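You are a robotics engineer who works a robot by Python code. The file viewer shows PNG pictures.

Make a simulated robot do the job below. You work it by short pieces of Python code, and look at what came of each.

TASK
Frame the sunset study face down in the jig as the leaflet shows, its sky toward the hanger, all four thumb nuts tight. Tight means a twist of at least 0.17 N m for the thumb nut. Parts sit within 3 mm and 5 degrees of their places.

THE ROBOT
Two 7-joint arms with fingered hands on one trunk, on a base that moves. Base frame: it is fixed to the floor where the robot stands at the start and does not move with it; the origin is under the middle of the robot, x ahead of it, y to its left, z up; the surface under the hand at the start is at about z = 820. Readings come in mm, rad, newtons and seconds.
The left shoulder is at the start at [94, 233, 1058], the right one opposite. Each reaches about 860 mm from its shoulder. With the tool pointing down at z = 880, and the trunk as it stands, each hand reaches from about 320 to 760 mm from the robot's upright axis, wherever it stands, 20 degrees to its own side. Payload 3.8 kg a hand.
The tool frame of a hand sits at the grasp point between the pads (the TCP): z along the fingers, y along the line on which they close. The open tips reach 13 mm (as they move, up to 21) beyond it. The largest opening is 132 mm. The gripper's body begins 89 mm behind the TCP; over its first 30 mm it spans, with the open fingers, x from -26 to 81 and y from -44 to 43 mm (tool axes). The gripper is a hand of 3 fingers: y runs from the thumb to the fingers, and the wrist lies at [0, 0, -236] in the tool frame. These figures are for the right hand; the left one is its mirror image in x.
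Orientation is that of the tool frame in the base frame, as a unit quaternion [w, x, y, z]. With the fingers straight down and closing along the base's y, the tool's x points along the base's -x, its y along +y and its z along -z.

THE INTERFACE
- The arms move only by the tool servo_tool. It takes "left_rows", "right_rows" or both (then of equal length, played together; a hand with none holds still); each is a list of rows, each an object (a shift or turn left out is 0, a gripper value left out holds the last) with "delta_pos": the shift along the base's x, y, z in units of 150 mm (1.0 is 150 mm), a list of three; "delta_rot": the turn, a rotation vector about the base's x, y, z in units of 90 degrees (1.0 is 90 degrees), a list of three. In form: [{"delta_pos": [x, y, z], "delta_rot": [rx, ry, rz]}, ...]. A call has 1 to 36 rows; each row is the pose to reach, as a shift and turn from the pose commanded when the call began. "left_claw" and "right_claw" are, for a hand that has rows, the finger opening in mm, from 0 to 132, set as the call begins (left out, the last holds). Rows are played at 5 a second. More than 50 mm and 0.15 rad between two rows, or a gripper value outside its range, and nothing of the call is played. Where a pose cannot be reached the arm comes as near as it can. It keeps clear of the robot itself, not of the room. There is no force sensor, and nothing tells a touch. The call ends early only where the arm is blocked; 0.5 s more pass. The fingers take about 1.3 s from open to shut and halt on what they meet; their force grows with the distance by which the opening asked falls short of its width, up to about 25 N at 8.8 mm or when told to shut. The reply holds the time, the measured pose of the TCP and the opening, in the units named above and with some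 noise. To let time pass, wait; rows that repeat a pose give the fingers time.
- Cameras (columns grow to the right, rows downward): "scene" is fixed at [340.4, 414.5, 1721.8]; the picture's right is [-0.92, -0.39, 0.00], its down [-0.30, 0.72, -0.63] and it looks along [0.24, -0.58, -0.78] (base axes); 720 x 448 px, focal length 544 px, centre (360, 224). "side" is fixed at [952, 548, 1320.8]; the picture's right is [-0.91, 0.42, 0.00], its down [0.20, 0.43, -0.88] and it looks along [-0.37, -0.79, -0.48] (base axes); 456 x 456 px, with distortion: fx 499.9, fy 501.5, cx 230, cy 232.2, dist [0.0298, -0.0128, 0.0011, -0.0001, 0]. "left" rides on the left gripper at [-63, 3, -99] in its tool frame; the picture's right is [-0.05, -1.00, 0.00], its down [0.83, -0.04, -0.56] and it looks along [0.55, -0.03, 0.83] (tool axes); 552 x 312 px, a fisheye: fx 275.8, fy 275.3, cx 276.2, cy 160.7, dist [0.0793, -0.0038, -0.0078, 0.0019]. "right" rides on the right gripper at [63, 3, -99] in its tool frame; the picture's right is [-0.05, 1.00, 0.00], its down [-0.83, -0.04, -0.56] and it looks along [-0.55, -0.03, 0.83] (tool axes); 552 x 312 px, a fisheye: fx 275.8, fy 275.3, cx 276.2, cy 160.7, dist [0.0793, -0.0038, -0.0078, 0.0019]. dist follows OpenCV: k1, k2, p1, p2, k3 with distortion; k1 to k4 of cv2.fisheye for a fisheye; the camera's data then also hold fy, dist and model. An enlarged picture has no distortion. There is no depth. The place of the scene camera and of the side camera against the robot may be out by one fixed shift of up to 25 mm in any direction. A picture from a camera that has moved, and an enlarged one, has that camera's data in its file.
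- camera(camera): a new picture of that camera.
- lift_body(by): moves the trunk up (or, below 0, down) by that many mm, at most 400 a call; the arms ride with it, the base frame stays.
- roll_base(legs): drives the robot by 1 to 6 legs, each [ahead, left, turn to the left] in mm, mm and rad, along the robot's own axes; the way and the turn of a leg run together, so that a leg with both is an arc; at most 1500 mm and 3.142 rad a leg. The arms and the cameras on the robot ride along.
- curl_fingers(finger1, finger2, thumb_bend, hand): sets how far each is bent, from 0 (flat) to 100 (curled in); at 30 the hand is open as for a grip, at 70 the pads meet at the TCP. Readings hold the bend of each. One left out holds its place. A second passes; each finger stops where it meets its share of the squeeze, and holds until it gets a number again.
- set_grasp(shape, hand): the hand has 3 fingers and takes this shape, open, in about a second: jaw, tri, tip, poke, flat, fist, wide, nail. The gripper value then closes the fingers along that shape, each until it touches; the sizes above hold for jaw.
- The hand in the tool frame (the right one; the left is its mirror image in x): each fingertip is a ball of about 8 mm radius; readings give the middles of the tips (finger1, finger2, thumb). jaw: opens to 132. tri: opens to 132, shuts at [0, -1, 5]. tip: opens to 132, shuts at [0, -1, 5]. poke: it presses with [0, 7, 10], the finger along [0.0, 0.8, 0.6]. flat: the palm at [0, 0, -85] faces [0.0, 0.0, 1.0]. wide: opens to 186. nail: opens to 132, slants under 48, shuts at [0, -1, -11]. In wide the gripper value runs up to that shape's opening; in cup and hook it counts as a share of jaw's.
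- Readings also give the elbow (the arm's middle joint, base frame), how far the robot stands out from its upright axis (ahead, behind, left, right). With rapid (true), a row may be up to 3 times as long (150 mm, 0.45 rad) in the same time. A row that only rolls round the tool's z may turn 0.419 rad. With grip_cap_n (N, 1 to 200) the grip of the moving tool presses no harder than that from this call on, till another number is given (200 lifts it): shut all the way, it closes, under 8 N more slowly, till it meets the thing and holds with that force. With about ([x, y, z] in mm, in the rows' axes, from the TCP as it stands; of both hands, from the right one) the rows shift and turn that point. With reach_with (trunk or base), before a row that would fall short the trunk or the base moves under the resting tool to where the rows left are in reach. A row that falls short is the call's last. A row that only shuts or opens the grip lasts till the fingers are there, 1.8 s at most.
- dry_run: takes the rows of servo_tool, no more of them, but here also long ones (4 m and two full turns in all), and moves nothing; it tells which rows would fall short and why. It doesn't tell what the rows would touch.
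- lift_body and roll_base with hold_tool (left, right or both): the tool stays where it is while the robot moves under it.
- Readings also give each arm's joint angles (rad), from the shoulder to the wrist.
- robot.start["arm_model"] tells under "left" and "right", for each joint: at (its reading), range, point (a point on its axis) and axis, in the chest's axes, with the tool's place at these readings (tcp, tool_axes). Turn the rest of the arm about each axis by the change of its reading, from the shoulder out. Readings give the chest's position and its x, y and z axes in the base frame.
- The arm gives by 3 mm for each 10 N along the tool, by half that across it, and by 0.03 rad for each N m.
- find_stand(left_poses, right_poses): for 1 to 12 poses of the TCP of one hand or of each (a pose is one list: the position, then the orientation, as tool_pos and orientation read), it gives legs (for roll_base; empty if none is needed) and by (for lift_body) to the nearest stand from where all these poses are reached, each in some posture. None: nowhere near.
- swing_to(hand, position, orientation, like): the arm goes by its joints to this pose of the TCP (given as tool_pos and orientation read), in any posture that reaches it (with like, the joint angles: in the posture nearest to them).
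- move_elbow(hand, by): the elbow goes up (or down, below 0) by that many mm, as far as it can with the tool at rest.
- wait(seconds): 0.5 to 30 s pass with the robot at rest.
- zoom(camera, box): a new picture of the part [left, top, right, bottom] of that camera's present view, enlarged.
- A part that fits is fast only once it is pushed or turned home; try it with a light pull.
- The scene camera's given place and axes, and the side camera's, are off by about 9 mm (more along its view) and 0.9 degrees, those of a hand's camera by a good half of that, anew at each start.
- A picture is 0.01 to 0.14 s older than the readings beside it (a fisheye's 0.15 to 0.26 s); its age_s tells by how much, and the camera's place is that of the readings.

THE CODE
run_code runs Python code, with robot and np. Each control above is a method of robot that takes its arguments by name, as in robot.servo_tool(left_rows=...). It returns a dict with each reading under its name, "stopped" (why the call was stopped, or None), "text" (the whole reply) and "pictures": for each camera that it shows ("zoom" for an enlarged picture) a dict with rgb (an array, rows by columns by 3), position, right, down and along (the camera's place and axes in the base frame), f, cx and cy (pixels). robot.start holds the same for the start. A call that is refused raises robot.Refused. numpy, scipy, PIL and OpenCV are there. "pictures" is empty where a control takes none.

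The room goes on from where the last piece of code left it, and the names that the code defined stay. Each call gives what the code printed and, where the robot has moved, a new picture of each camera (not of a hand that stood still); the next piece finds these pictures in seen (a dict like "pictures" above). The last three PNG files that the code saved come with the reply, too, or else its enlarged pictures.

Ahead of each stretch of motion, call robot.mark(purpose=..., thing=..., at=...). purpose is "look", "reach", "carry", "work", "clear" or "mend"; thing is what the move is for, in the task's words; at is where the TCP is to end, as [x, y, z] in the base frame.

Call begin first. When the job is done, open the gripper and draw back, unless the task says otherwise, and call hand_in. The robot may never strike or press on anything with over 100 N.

Request:
begin()

```text
The code runs in /workdir/runs/start0.
t: 0.0
left_tool_pos: [507.3, -4.5, 987.8]
left_orientation: [0.0, 0.001, 1.0, 0.0]
left_grip_width: 131.8
left_shape: jaw
left_bend: [30.0, 30.0, 30.0]
left_fingertips: [[-12.3, 73.3, 5.3], [11.9, 74.4, 5.5], [-0.1, -74.6, 4.5]]
left_joint angles: [2.183, 0.646, -1.025, 1.44, -1.44, 1.911, -0.246]
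left_elbow: [411.2, 259.4, 1122.2]
right_tool_pos: [326.4, -349.1, 1027.2]
right_orientation: [0.001, 0.001, 1.0, 0.0]
right_grip_width: 131.8
right_shape: jaw
right_bend: [30.0, 30.0, 30.0]
right_fingertips: [[12.3, 74.0, 5.1], [-12.6, 74.1, 5.1], [-0.3, -75.1, 4.1]]
right_joint angles: [0.56, 1.841, 0.651, 2.119, -0.972, 1.986, 2.484]
right_elbow: [144.3, -543.6, 1130.6]
trunk travel left (down, up): [-350.0, 132.0]
robot x, y, heading: [-2.2, 1.1, 0.005]
stands out: [594.0, 280.0, 328.0, 615.0]
chest position: [46.7, 1.0, 1048.4]
chest axes: [[0.874, 0.0, -0.4859], [0.0, 1.0, 0.0], [0.4859, 0.0, 0.874]]
at 0 s; pictures: scene, right, left, side
```

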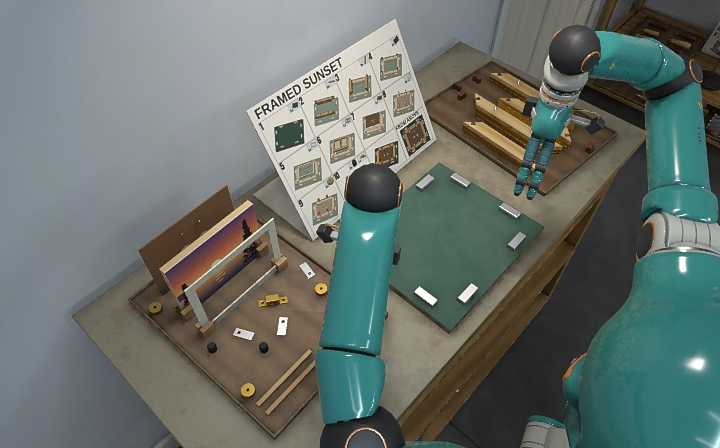

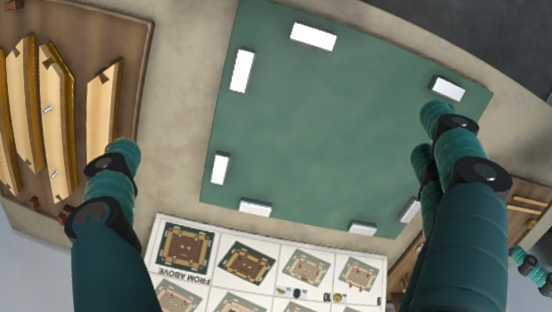

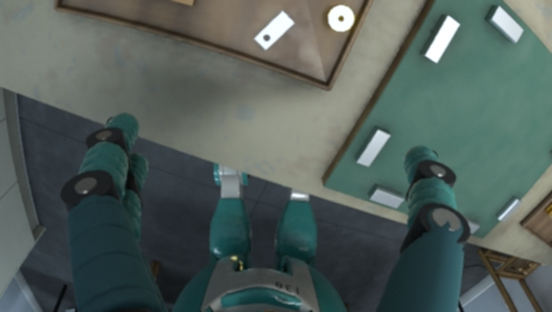

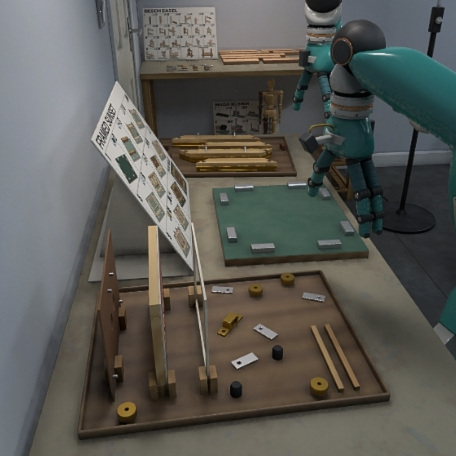

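```python
import numpy as np, cv2
from PIL import Image
def save(p,name):
    Image.fromarray(p['rgb'] if isinstance(p,dict) else p).save(name)
z=robot.zoom(camera='scene',box=[240,10,450,245])
print(z['pictures']['zoom'].keys(), z['pictures']['zoom']['rgb'].shape)
save(z['pictures']['zoom'],'a.png')
print(z['text'])
print(robot.start.keys())
print(robot.start['arm_model'])
```

```text
dict_keys(['position', 'right', 'down', 'along', 'f', 'cx', 'cy', 'age_s', 'rgb']) (448, 720, 3)
1.91 times; it has an f, cx and cy of its own
dict_keys(['stopped', 'text', 't', 'left_tool_pos', 'left_orientation', 'left_grip_width', 'left_shape', 'left_bend', 'left_fingertips', 'left_joint angles', 'left_elbow', 'right_tool_pos', 'right_orientation', 'right_grip_width', 'right_shape', 'right_bend', 'right_fingertips', 'right_joint angles', 'right_elbow', 'trunk travel left (down, up)', 'robot x, y, heading', 'stands out', 'chest position', 'chest axes', 'pictures', 'arm_model'])
{'left': {'at': [2.18306, 0.6449, -1.02538, 1.44077, -1.44059, 1.91131, -0.24662], 'range': [[-1.15192, 2.96706], [-0.40143, 2.56563], [-2.56563, 2.56563], [0.03491, 2.51327], [-2.86234, 2.86234], [-2.00713, 2.00713], [-3.00197, 3.00197]], 'point': [[20.0, 173.9, 0.0], [36.7, 233.4, 30.7], [111.2, 249.2, 90.3], [283.2, 258.1, 239.2], [309.7, 179.5, 294.5], [317.5, -5.5, 376.2], [344.2, -5.5, 328.1]], 'axis': [[0.0, -0.9553, -0.2955], [-0.5748, -0.2418, 0.7818], [-0.7701, -0.1632, -0.6167], [0.6349, -0.2895, -0.7163], [-0.0388, 0.914, -0.4038], [0.8475, 0.2441, 0.4713], [-0.486, 0.0001, 0.874]], 'slides': [False, False, False, False, False, False, False], 'tcp': [432.4, -5.5, 169.6], 'tool_axes': [[-0.874, 0.0, -0.486], [0.0, 1.0, -0.0001], [0.486, -0.0001, -0.874]]}, 'right': {'at': [0.55938, 1.84115, 0.65031, 2.11953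, -0.97215, 1.98636, 2.48325], 'range': [[-1.15192, 2.96706], [-0.40143, 2.56563], [-2.56563, 2.56563], [0.03491, 2.51327], [-2.86234, 2.86234], [-2.00713, 2.00713], [-3.00197, 3.00197]], 'point': [[20.0, -173.9, 0.0], [30.8, -242.0, 3.0], [32.4, -335.1, 29.2], [46.4, -544.6, 117.0], [80.2, -496.0, 197.3], [139.5, -349.7, 323.8], [166.3, -349.7, 275.8]], 'axis': [[0.0, -0.9553, 0.2955], [-0.8476, -0.1568, -0.507], [0.0158, -0.9624, 0.2713], [-0.9353, 0.0817, 0.3443], [0.2934, 0.7232, 0.6253], [-0.6905, 0.6126, -0.3845], [0.4864, -0.0002, -0.8737]], 'slides': [False, False, False, False, False, False, False], 'tcp': [254.5, -349.7, 117.3], 'tool_axes': [[-0.8737, 0.001, -0.4864], [0.001, 1.0, 0.0003], [0.4864, -0.0002, -0.8737]]}}
at 0 s; pictures: a.png
```

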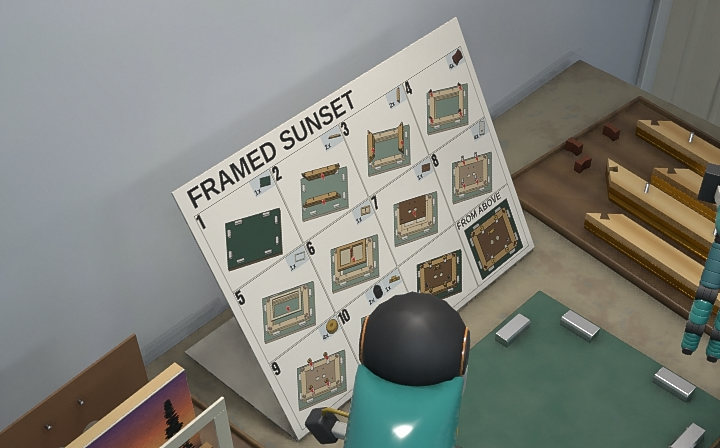

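```python
def zm(cam,box,name=None):
    p=robot.zoom(camera=cam,box=[float(b) for b in box])['pictures']['zoom']
    if name: save(p,name)
    return p
ps=[zm('scene',b) for b in ([255,95,355,160],[330,35,430,105],[275,125,375,195])]
for i,p in enumerate(ps):
    save(cv2.resize(p['rgb'],None,fx=1.6,fy=1.6,interpolation=cv2.INTER_CUBIC),f'z{i}.png')
```

```text
at 0 s; pictures: z0.png, z1.png, z2.png
```

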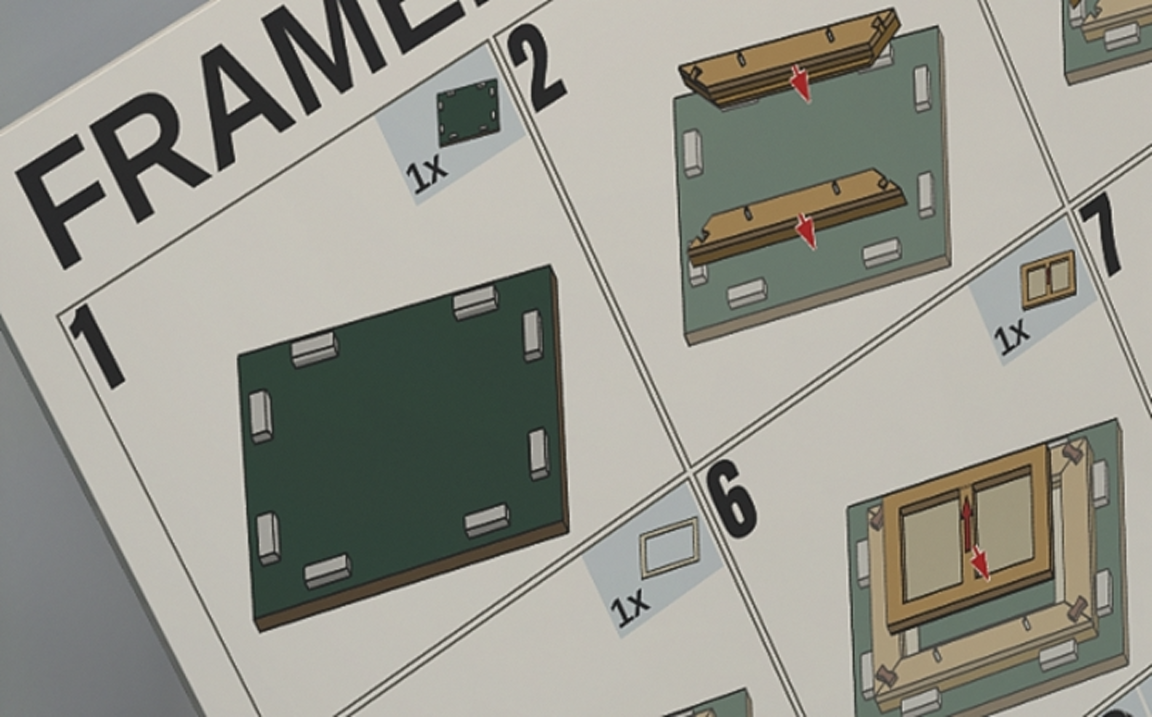

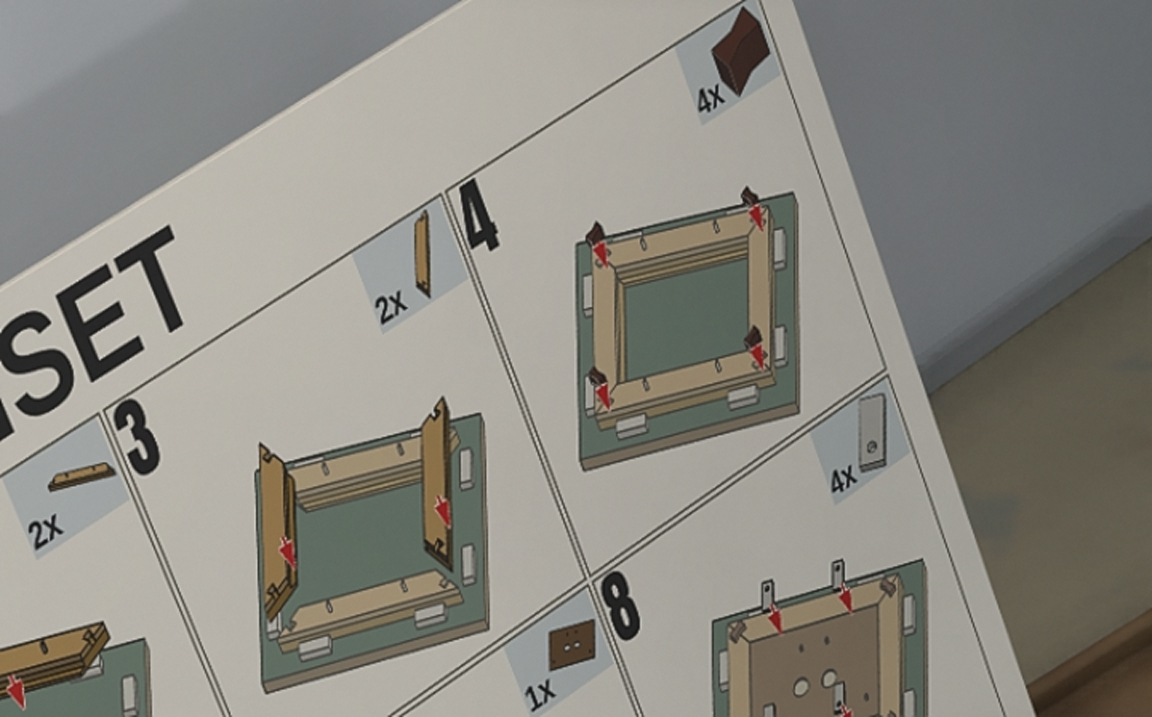

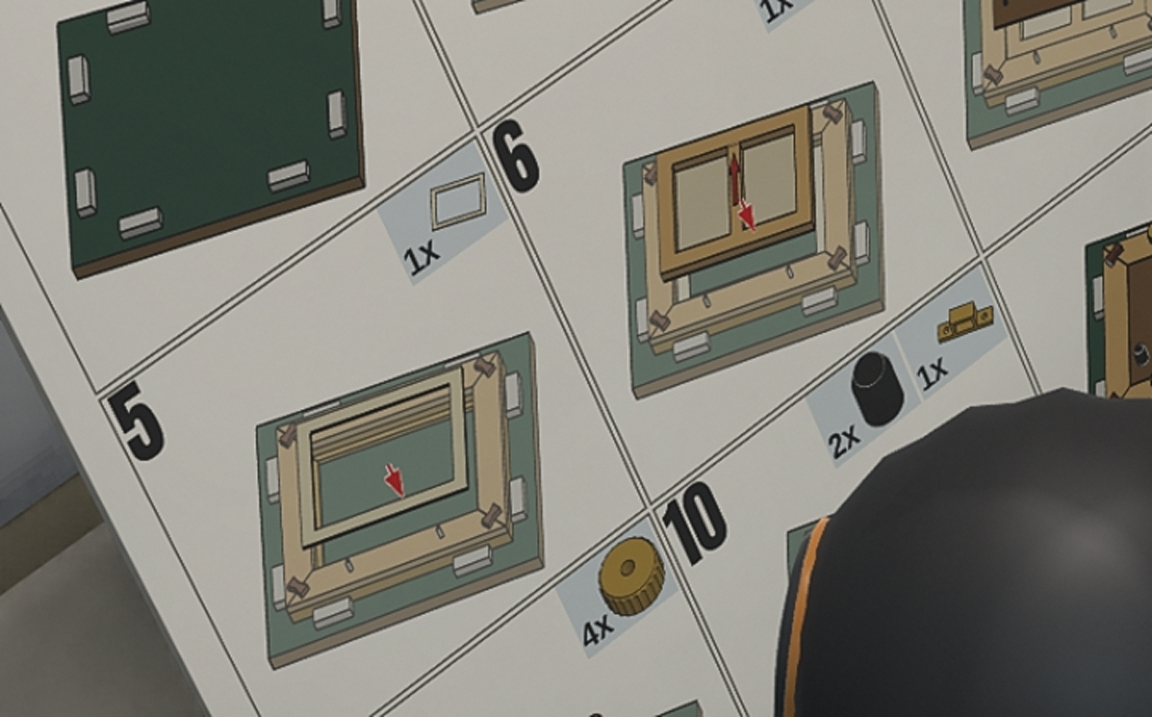

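```python
def zs(cam,boxes,fx=1.6):
    out=[]
    for i,b in enumerate(boxes):
        p=zm(cam,b); out.append(p)
        save(cv2.resize(p['rgb'],None,fx=fx,fy=fx,interpolation=cv2.INTER_CUBIC),f'z{i}.png')
    return out
_=zs('scene',[[345,85,435,145],[360,115,450,175],[290,175,380,235]])
```

```text
at 0 s; pictures: z0.png, z1.png, z2.png
```

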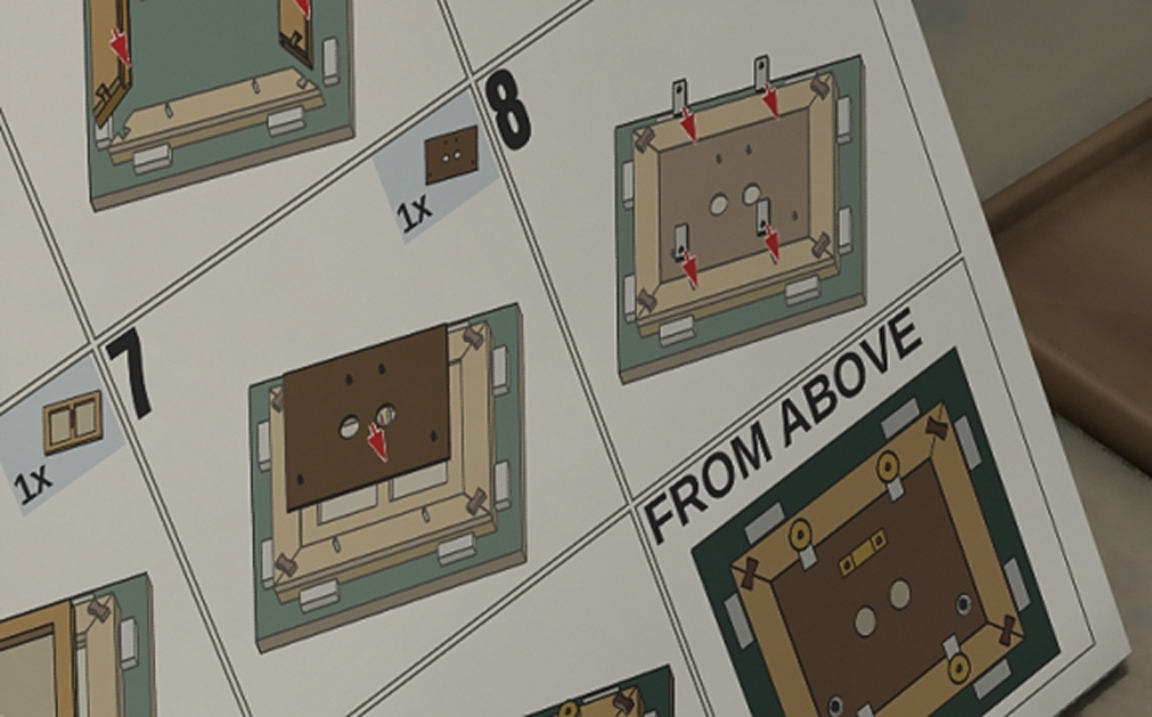

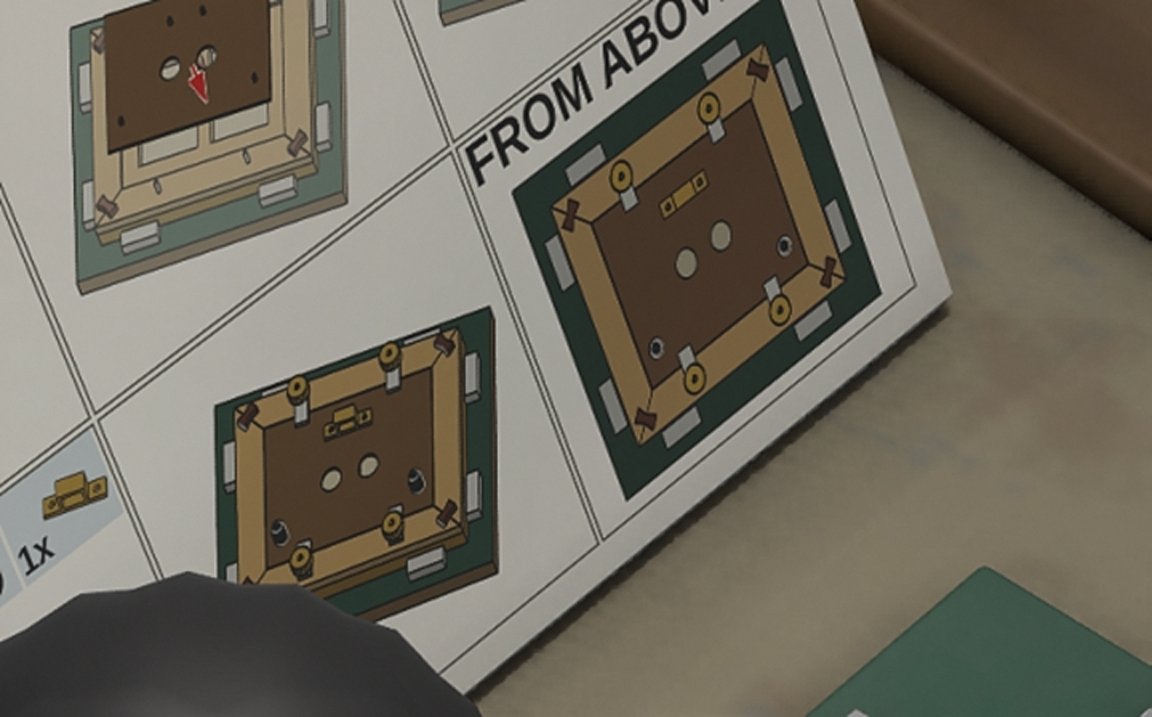

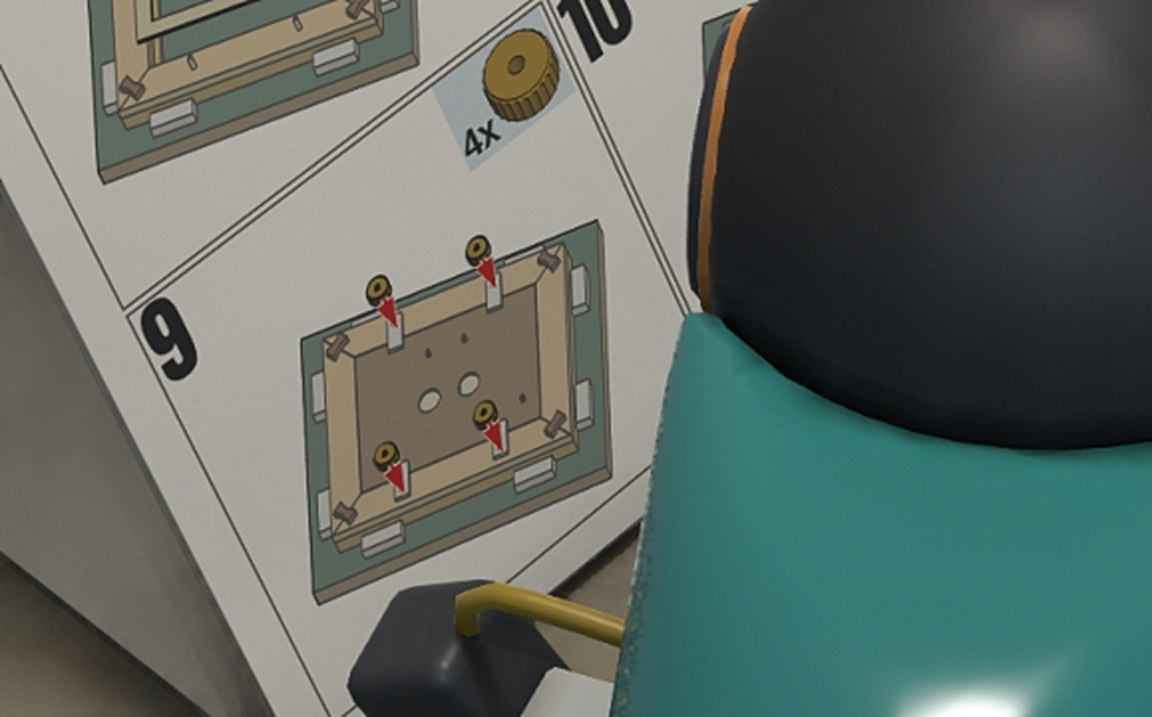

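```python
out=[]
for i,b in enumerate([[140,205,240,290],[210,225,300,295],[270,235,390,310]]):
    p=zm('right',b); out.append(p)
    save(cv2.resize(p['rgb'][::-1,::-1],None,fx=2,fy=2,interpolation=cv2.INTER_CUBIC),f'z{i}.png')
```

```text
at 0 s; pictures: z0.png, z1.png, z2.png
```

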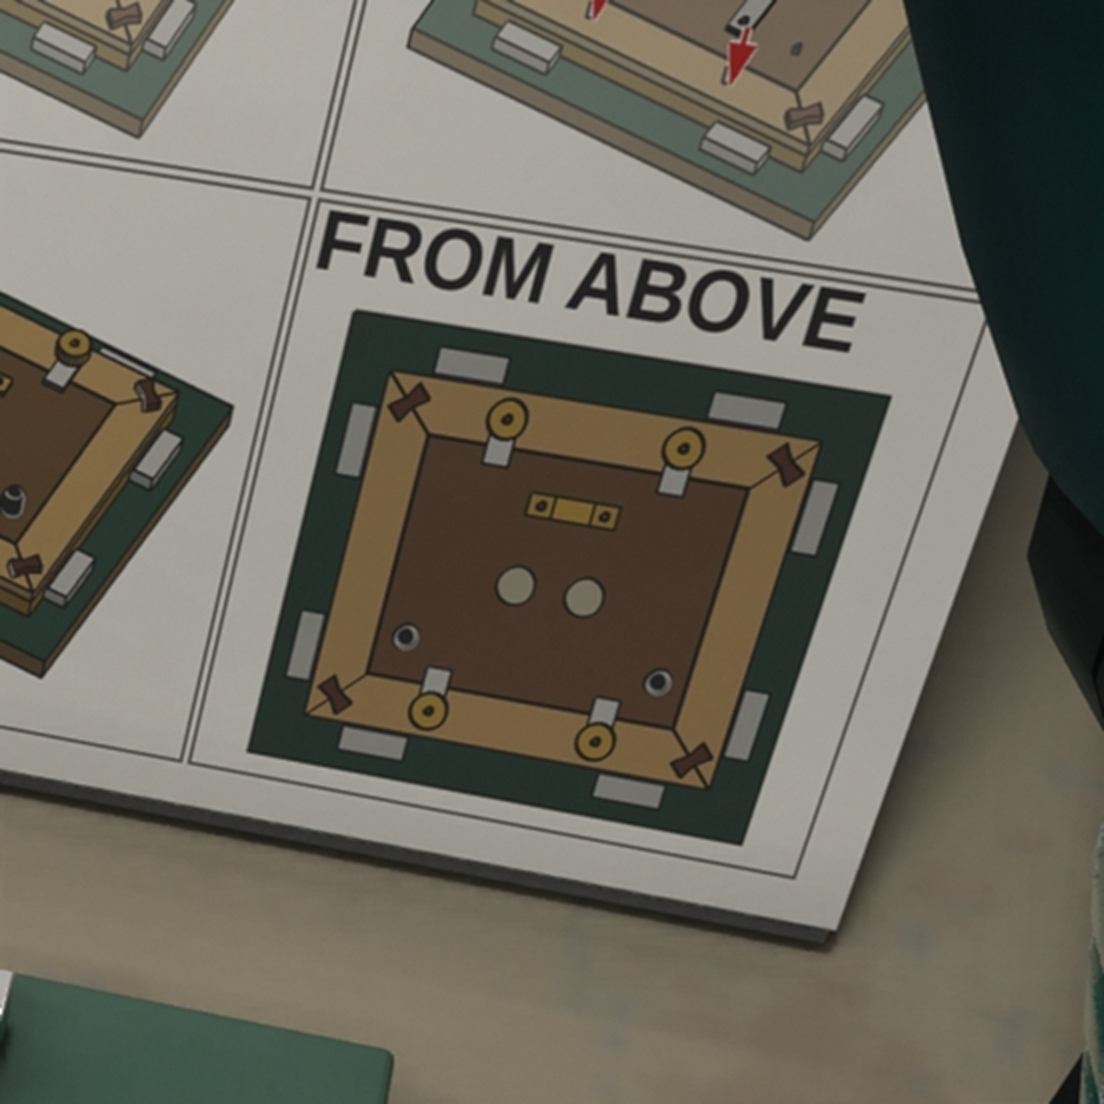

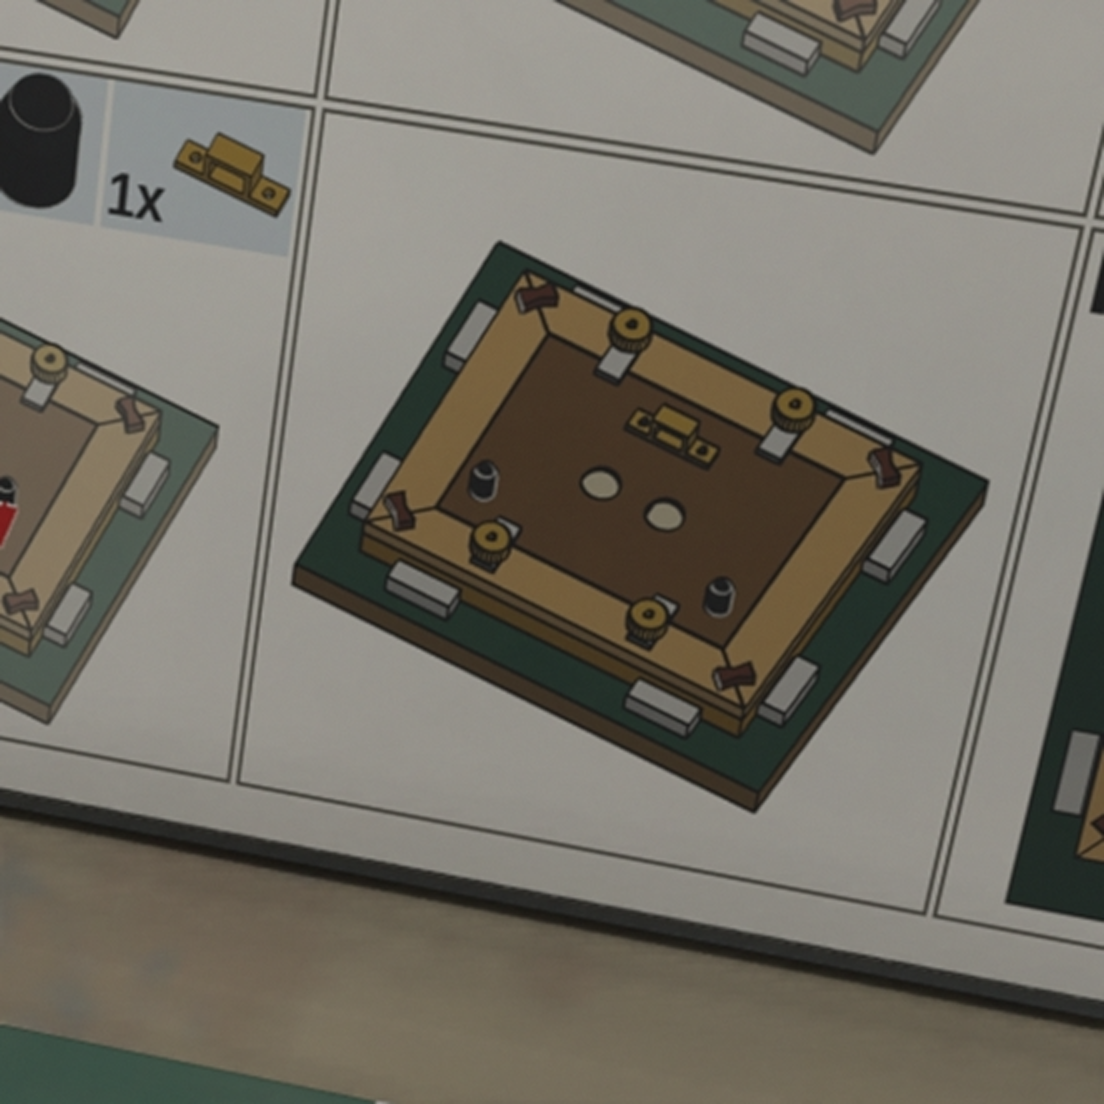

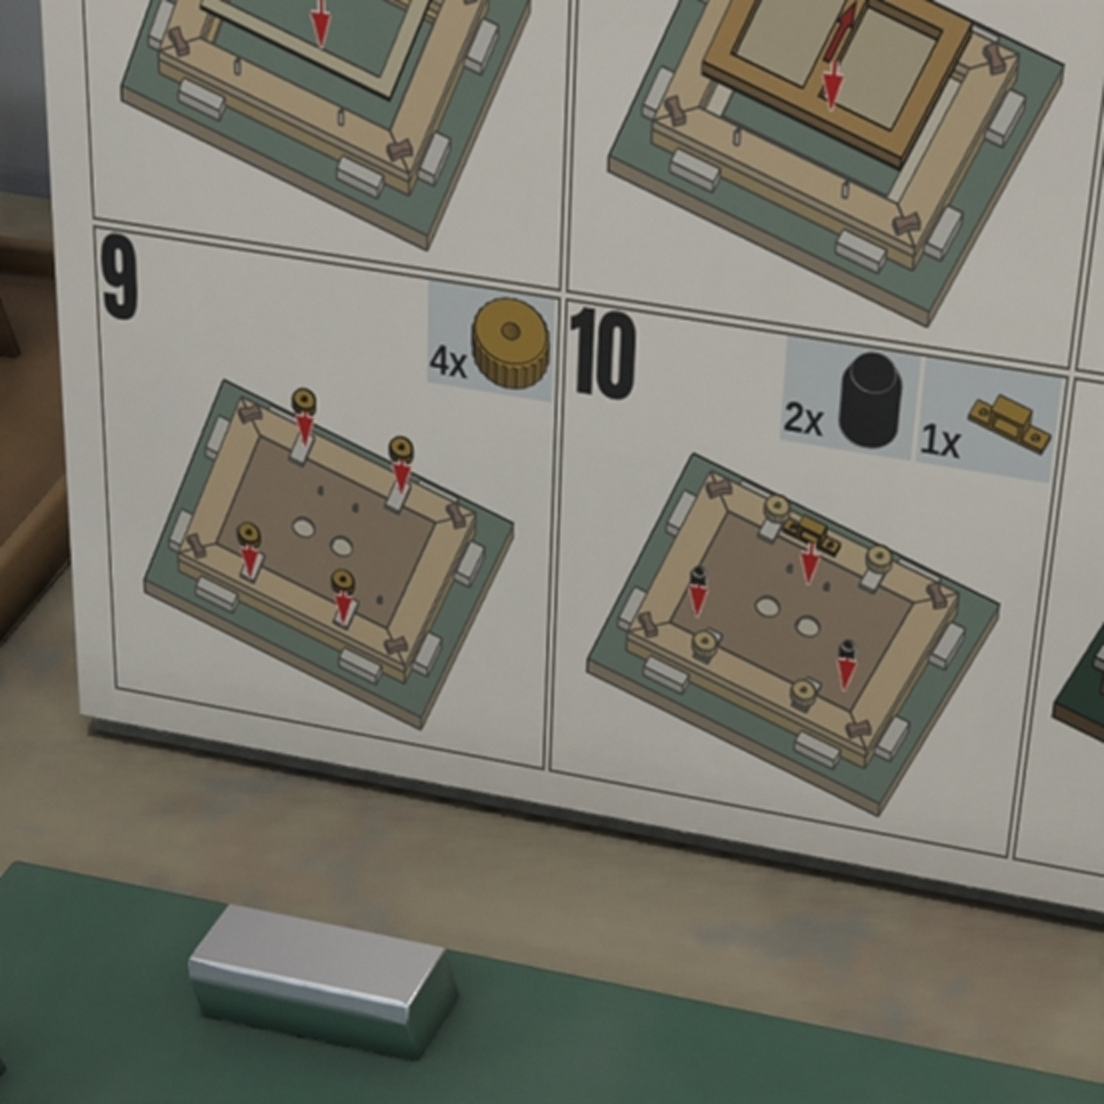

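```python
_=zs('scene',[[420,50,620,200],[120,170,340,330],[190,250,350,440]])
```

```text
at 0 s; pictures: z0.png, z1.png, z2.png
```

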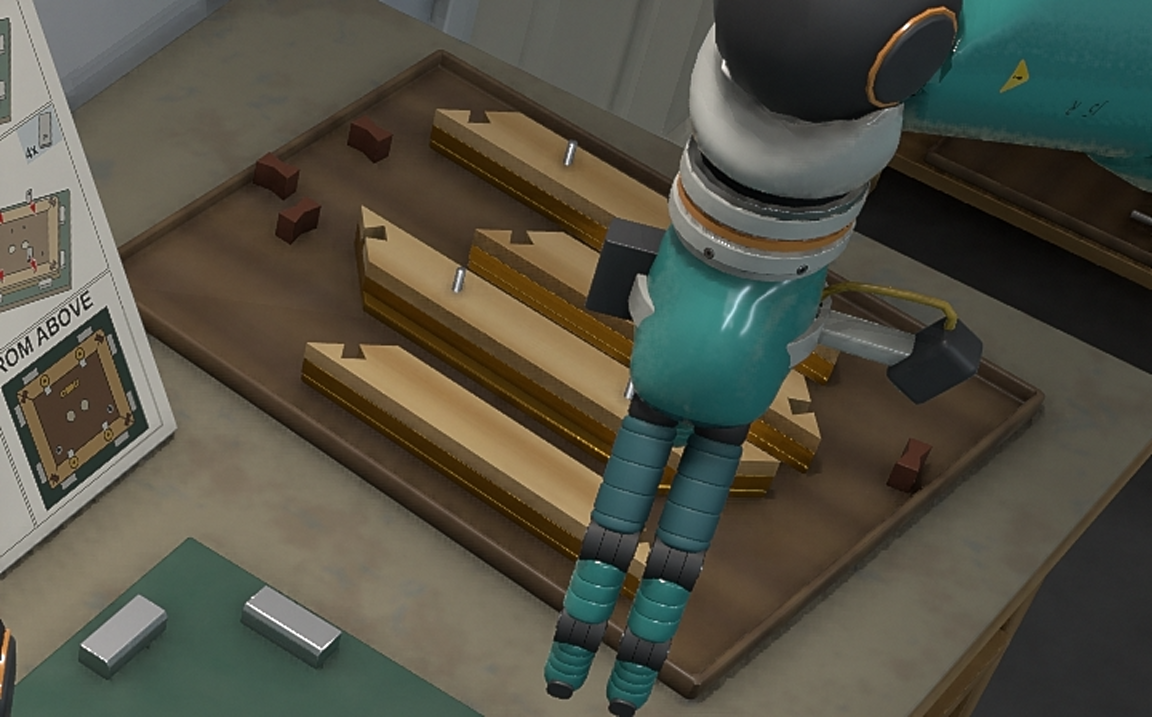

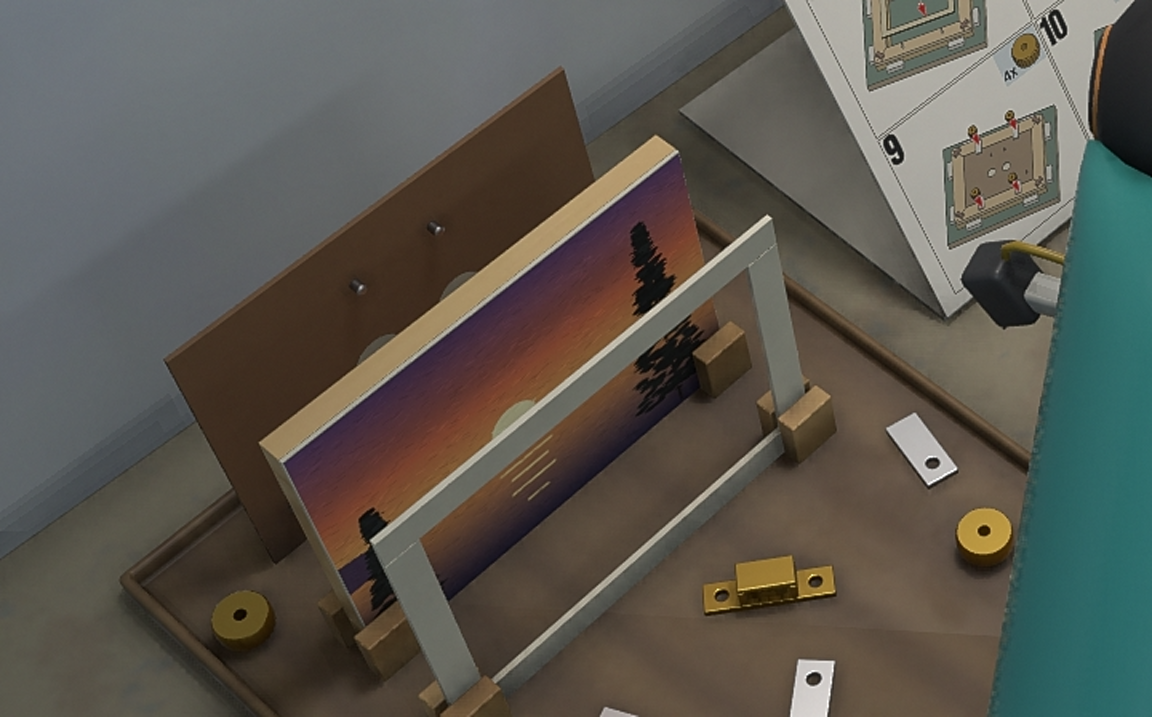

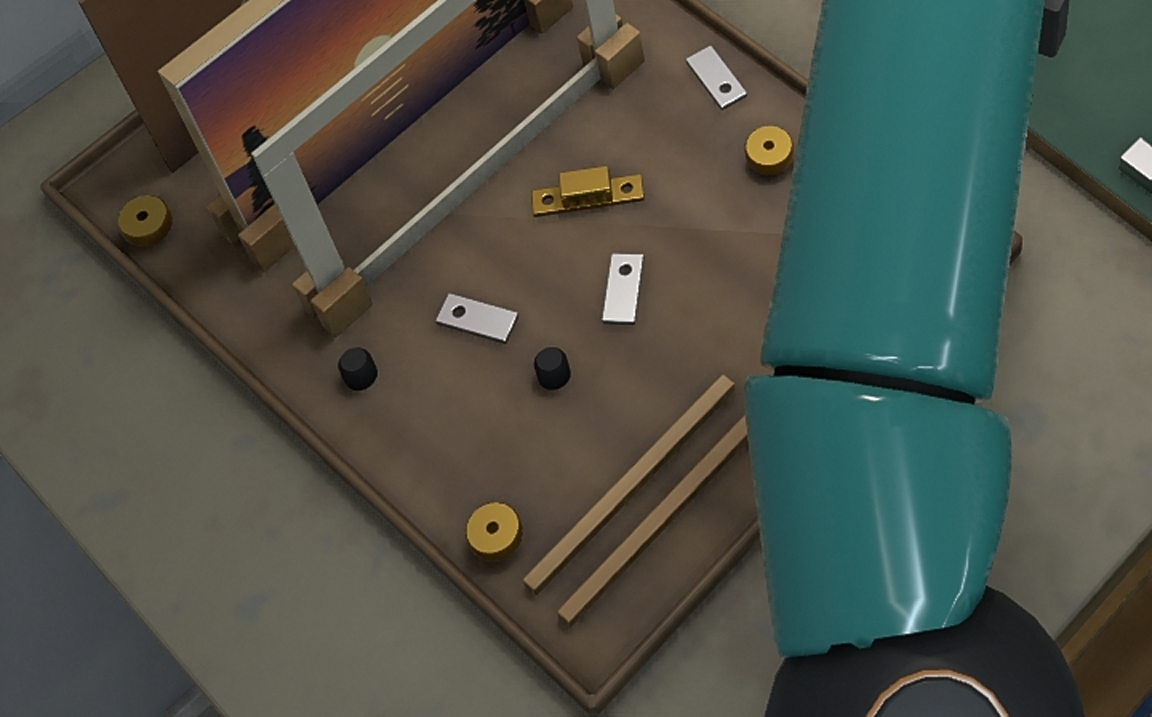

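```python
_=zs('side',[[80,210,300,440],[160,110,310,200],[200,170,380,280]],fx=2.4)
```

```text
at 0 s; pictures: z0.png, z1.png, z2.png
```

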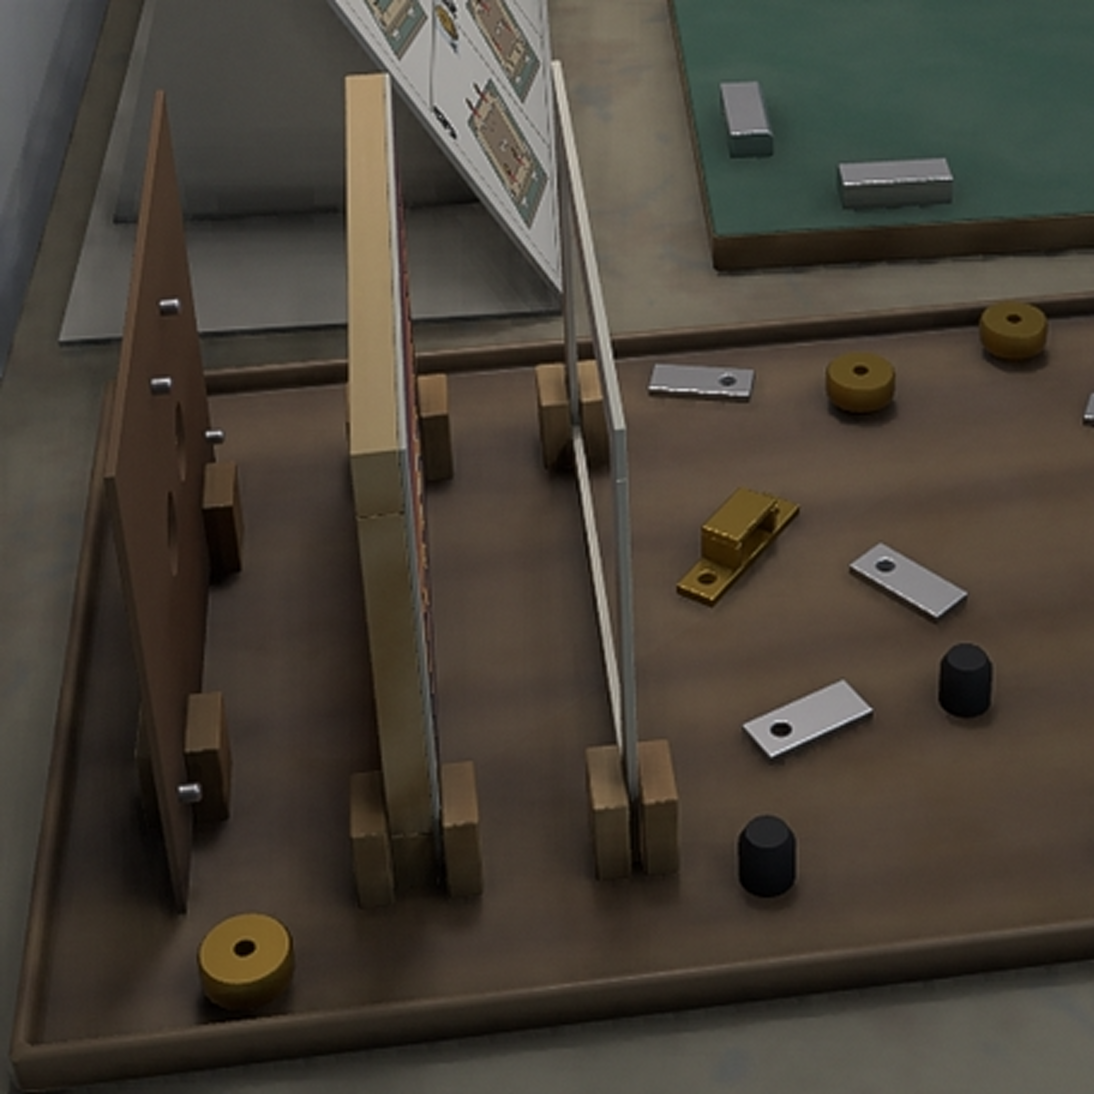

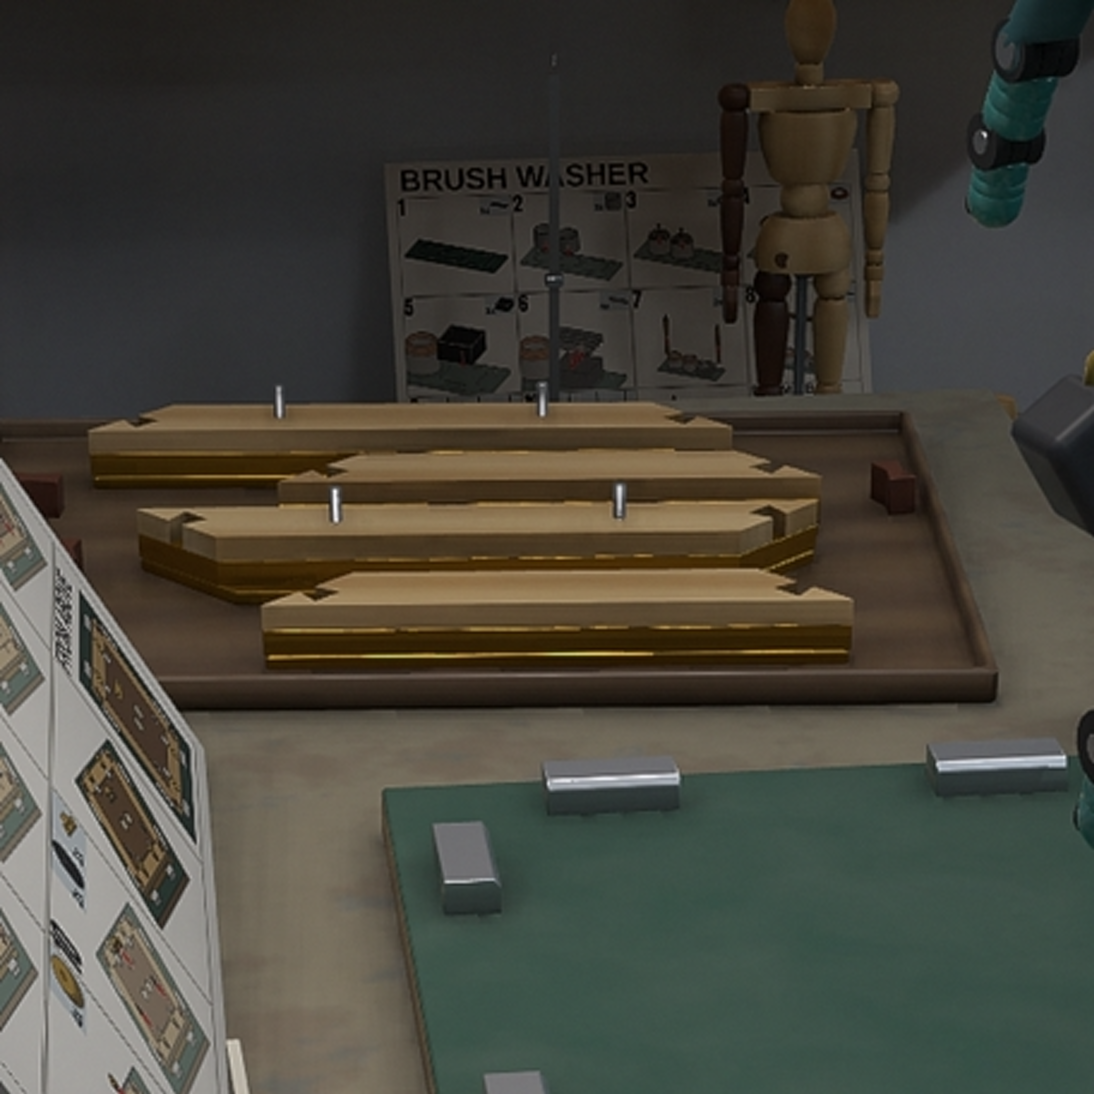

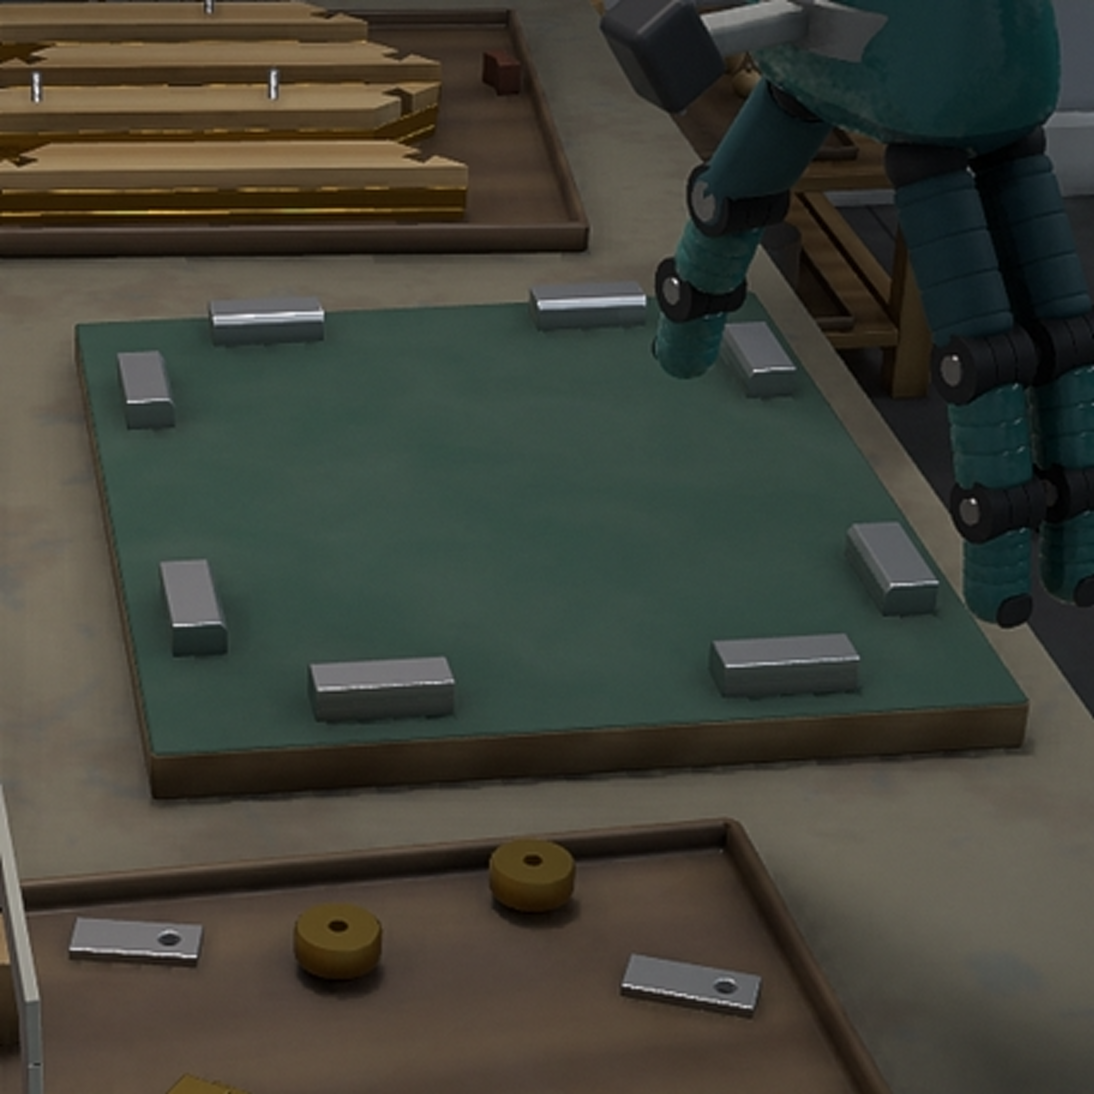

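```python
from scipy.spatial.transform import Rotation as Rot
from scipy.optimize import least_squares
for k,p in robot.start['pictures'].items():
    print(k,{a:(np.round(b,4).tolist() if a!='rgb' and not isinstance(b,str) else (b if isinstance(b,str) else b.shape)) for a,b in p.items()})
def camR(p): return np.array([p['right'],p['down'],p['along']],float)  # rows
def proj(p,X):
    X=np.atleast_2d(np.array(X,float)); c=(X-np.array(p['position']))@camR(p).T
    fx=p['f']; fy=p.get('fy',fx); d=p.get('dist')
    x=c[:,0]/c[:,2]; y=c[:,1]/c[:,2]
    if d is not None and len(d)==4:
        r=np.hypot(c[:,0],c[:,1]); th=np.arctan2(r,c[:,2]); t=th*(1+d[0]*th**2+d[1]*th**4+d[2]*th**6+d[3]*th**8)
        x=c[:,0]/np.maximum(r,1e-9)*t; y=c[:,1]/np.maximum(r,1e-9)*t
    elif d is not None:
        r2=x*x+y*y; k=1+d[0]*r2+d[1]*r2**2+d[4]*r2**3
        x,y=x*k+2*d[2]*x*y+d[3]*(r2+2*x*x), y*k+d[2]*(r2+2*y*y)+2*d[3]*x*y
    return np.c_[fx*x+p['cx'],fy*y+p['cy']]
def ray(p,uv):
    fx=p['f']; fy=p.get('fy',fx); d=p.get('dist')
    x=(uv[0]-p['cx'])/fx; y=(uv[1]-p['cy'])/fy
    if d is not None and len(d)==4:
        t=np.hypot(x,y); th=t
        for _ in range(20): th=t/(1+d[0]*th**2+d[1]*th**4+d[2]*th**6+d[3]*th**8)
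        v=np.array([x/max(t,1e-9)*np.sin(th),y/max(t,1e-9)*np.sin(th),np.cos(th)])
    elif d is not None:
        u=cv2.undistortPoints(np.array([[[x,y]]]),np.eye(3),np.array(d))[0,0]; v=np.array([u[0],u[1],1])
    else: v=np.array([x,y,1.])
    v=v@camR(p); return np.array(p['position'],float),v/np.linalg.norm(v)
def onz(p,uv,z):
    o,v=ray(p,uv); return o+v*(z-o[2])/v[2]
def tri(obs):
    A=np.zeros((3,3));b=np.zeros(3);rs=[ray(p,uv) for p,uv in obs]
    for o,v in rs:
        M=np.eye(3)-np.outer(v,v);A+=M;b+=M@o
    X=np.linalg.solve(A,b); return X,[float(np.linalg.norm(np.cross(X-o,v))) for o,v in rs]
def ortho(p,c,z,size,res=0.5,ang=0):
    # plan view: up = direction ang (deg) from +x ; 
    w,h=size; W=int(w/res);H=int(h/res)
    a=np.radians(ang); e1=np.array([np.cos(a),np.sin(a)]); e2=np.array([-np.sin(a),np.cos(a)])
    jj,ii=np.meshgrid(np.arange(W),np.arange(H))
    P=np.array(c[:2])[None,None]+(-(ii-H/2)*res)[...,None]*e1+(-(jj-W/2)*res)[...,None]*e2
    X=np.concatenate([P,np.full((H,W,1),z)],2).reshape(-1,3)
    uv=proj(p,X).astype(np.float32).reshape(H,W,2)
    return cv2.remap(p['rgb'],uv[...,0]-0.5,uv[...,1]-0.5,cv2.INTER_CUBIC)
S0=robot.start['pictures']
def grid(img,c,res,step=100):
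    img=img.copy();H,W=img.shape[:2]
    for x in range(-2000,2000,step):
        i=int(H/2-(x-c[0])/res); j=int(W/2-(x-c[1])/res)
        if 0<=i<H: cv2.line(img,(0,i),(W,i),(255,255,0),1); cv2.putText(img,str(x),(2,i-2),0,0.45,(255,255,0),1)
        if 0<=j<W: cv2.line(img,(j,0),(j,H),(255,255,0),1); cv2.putText(img,str(x),(j+2,12),0,0.45,(255,255,0),1)
    return img
for i,k in enumerate(['scene','side','right']):
    save(grid(ortho(S0[k],[550,-250],825,(1400,1100),1.2),[550,-250],1.2),f'z{i}.png')
```

```text
scene {'position': [340.4, 414.5, 1721.8], 'right': [-0.9223, -0.3865, 0.0], 'down': [-0.3015, 0.7195, -0.6256], 'along': [0.2418, -0.5769, -0.7802], 'f': 544.0, 'cx': 360.0, 'cy': 224.0, 'age_s': 0.025, 'rgb': (448, 720, 3)}
right {'position': [262.1, -346.9, 1127.8], 'right': [0.0516, 0.9987, 0.0005], 'down': [0.8298, -0.0431, 0.5564], 'along': [0.5557, -0.0283, -0.8309], 'f': 275.8, 'cx': 276.2, 'cy': 160.7, 'fy': 275.3, 'dist': [0.0793, -0.0038, -0.0078, 0.0019], 'model': 'fisheye', 'age_s': 0.203, 'rgb': (312, 552, 3)}
left {'position': [570.2, -3.3, 1087.8], 'right': [0.0517, -0.9986, 0.0001], 'down': [-0.8304, -0.043, 0.5556], 'along': [-0.5548, -0.0288, -0.8315], 'f': 275.8, 'cx': 276.2, 'cy': 160.7, 'fy': 275.3, 'dist': [0.0793, -0.0038, -0.0078, 0.0019], 'model': 'fisheye', 'age_s': 0.215, 'rgb': (312, 552, 3)}
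side {'position': [952.0, 548.0, 1320.8], 'right': [-0.9053, 0.4249, 0.0], 'down': [0.2035, 0.4337, -0.8778], 'along': [-0.3729, -0.7946, -0.4791], 'f': 499.9, 'cx': 230.0, 'cy': 232.2, 'fy': 501.5, 'dist': [0.0298, -0.0128, 0.0011, -0.0001, 0.0], 'model': 'radial', 'age_s': 0.03, 'rgb': (456, 456, 3)}
at 0 s; pictures: z0.png, z1.png, z2.png
```

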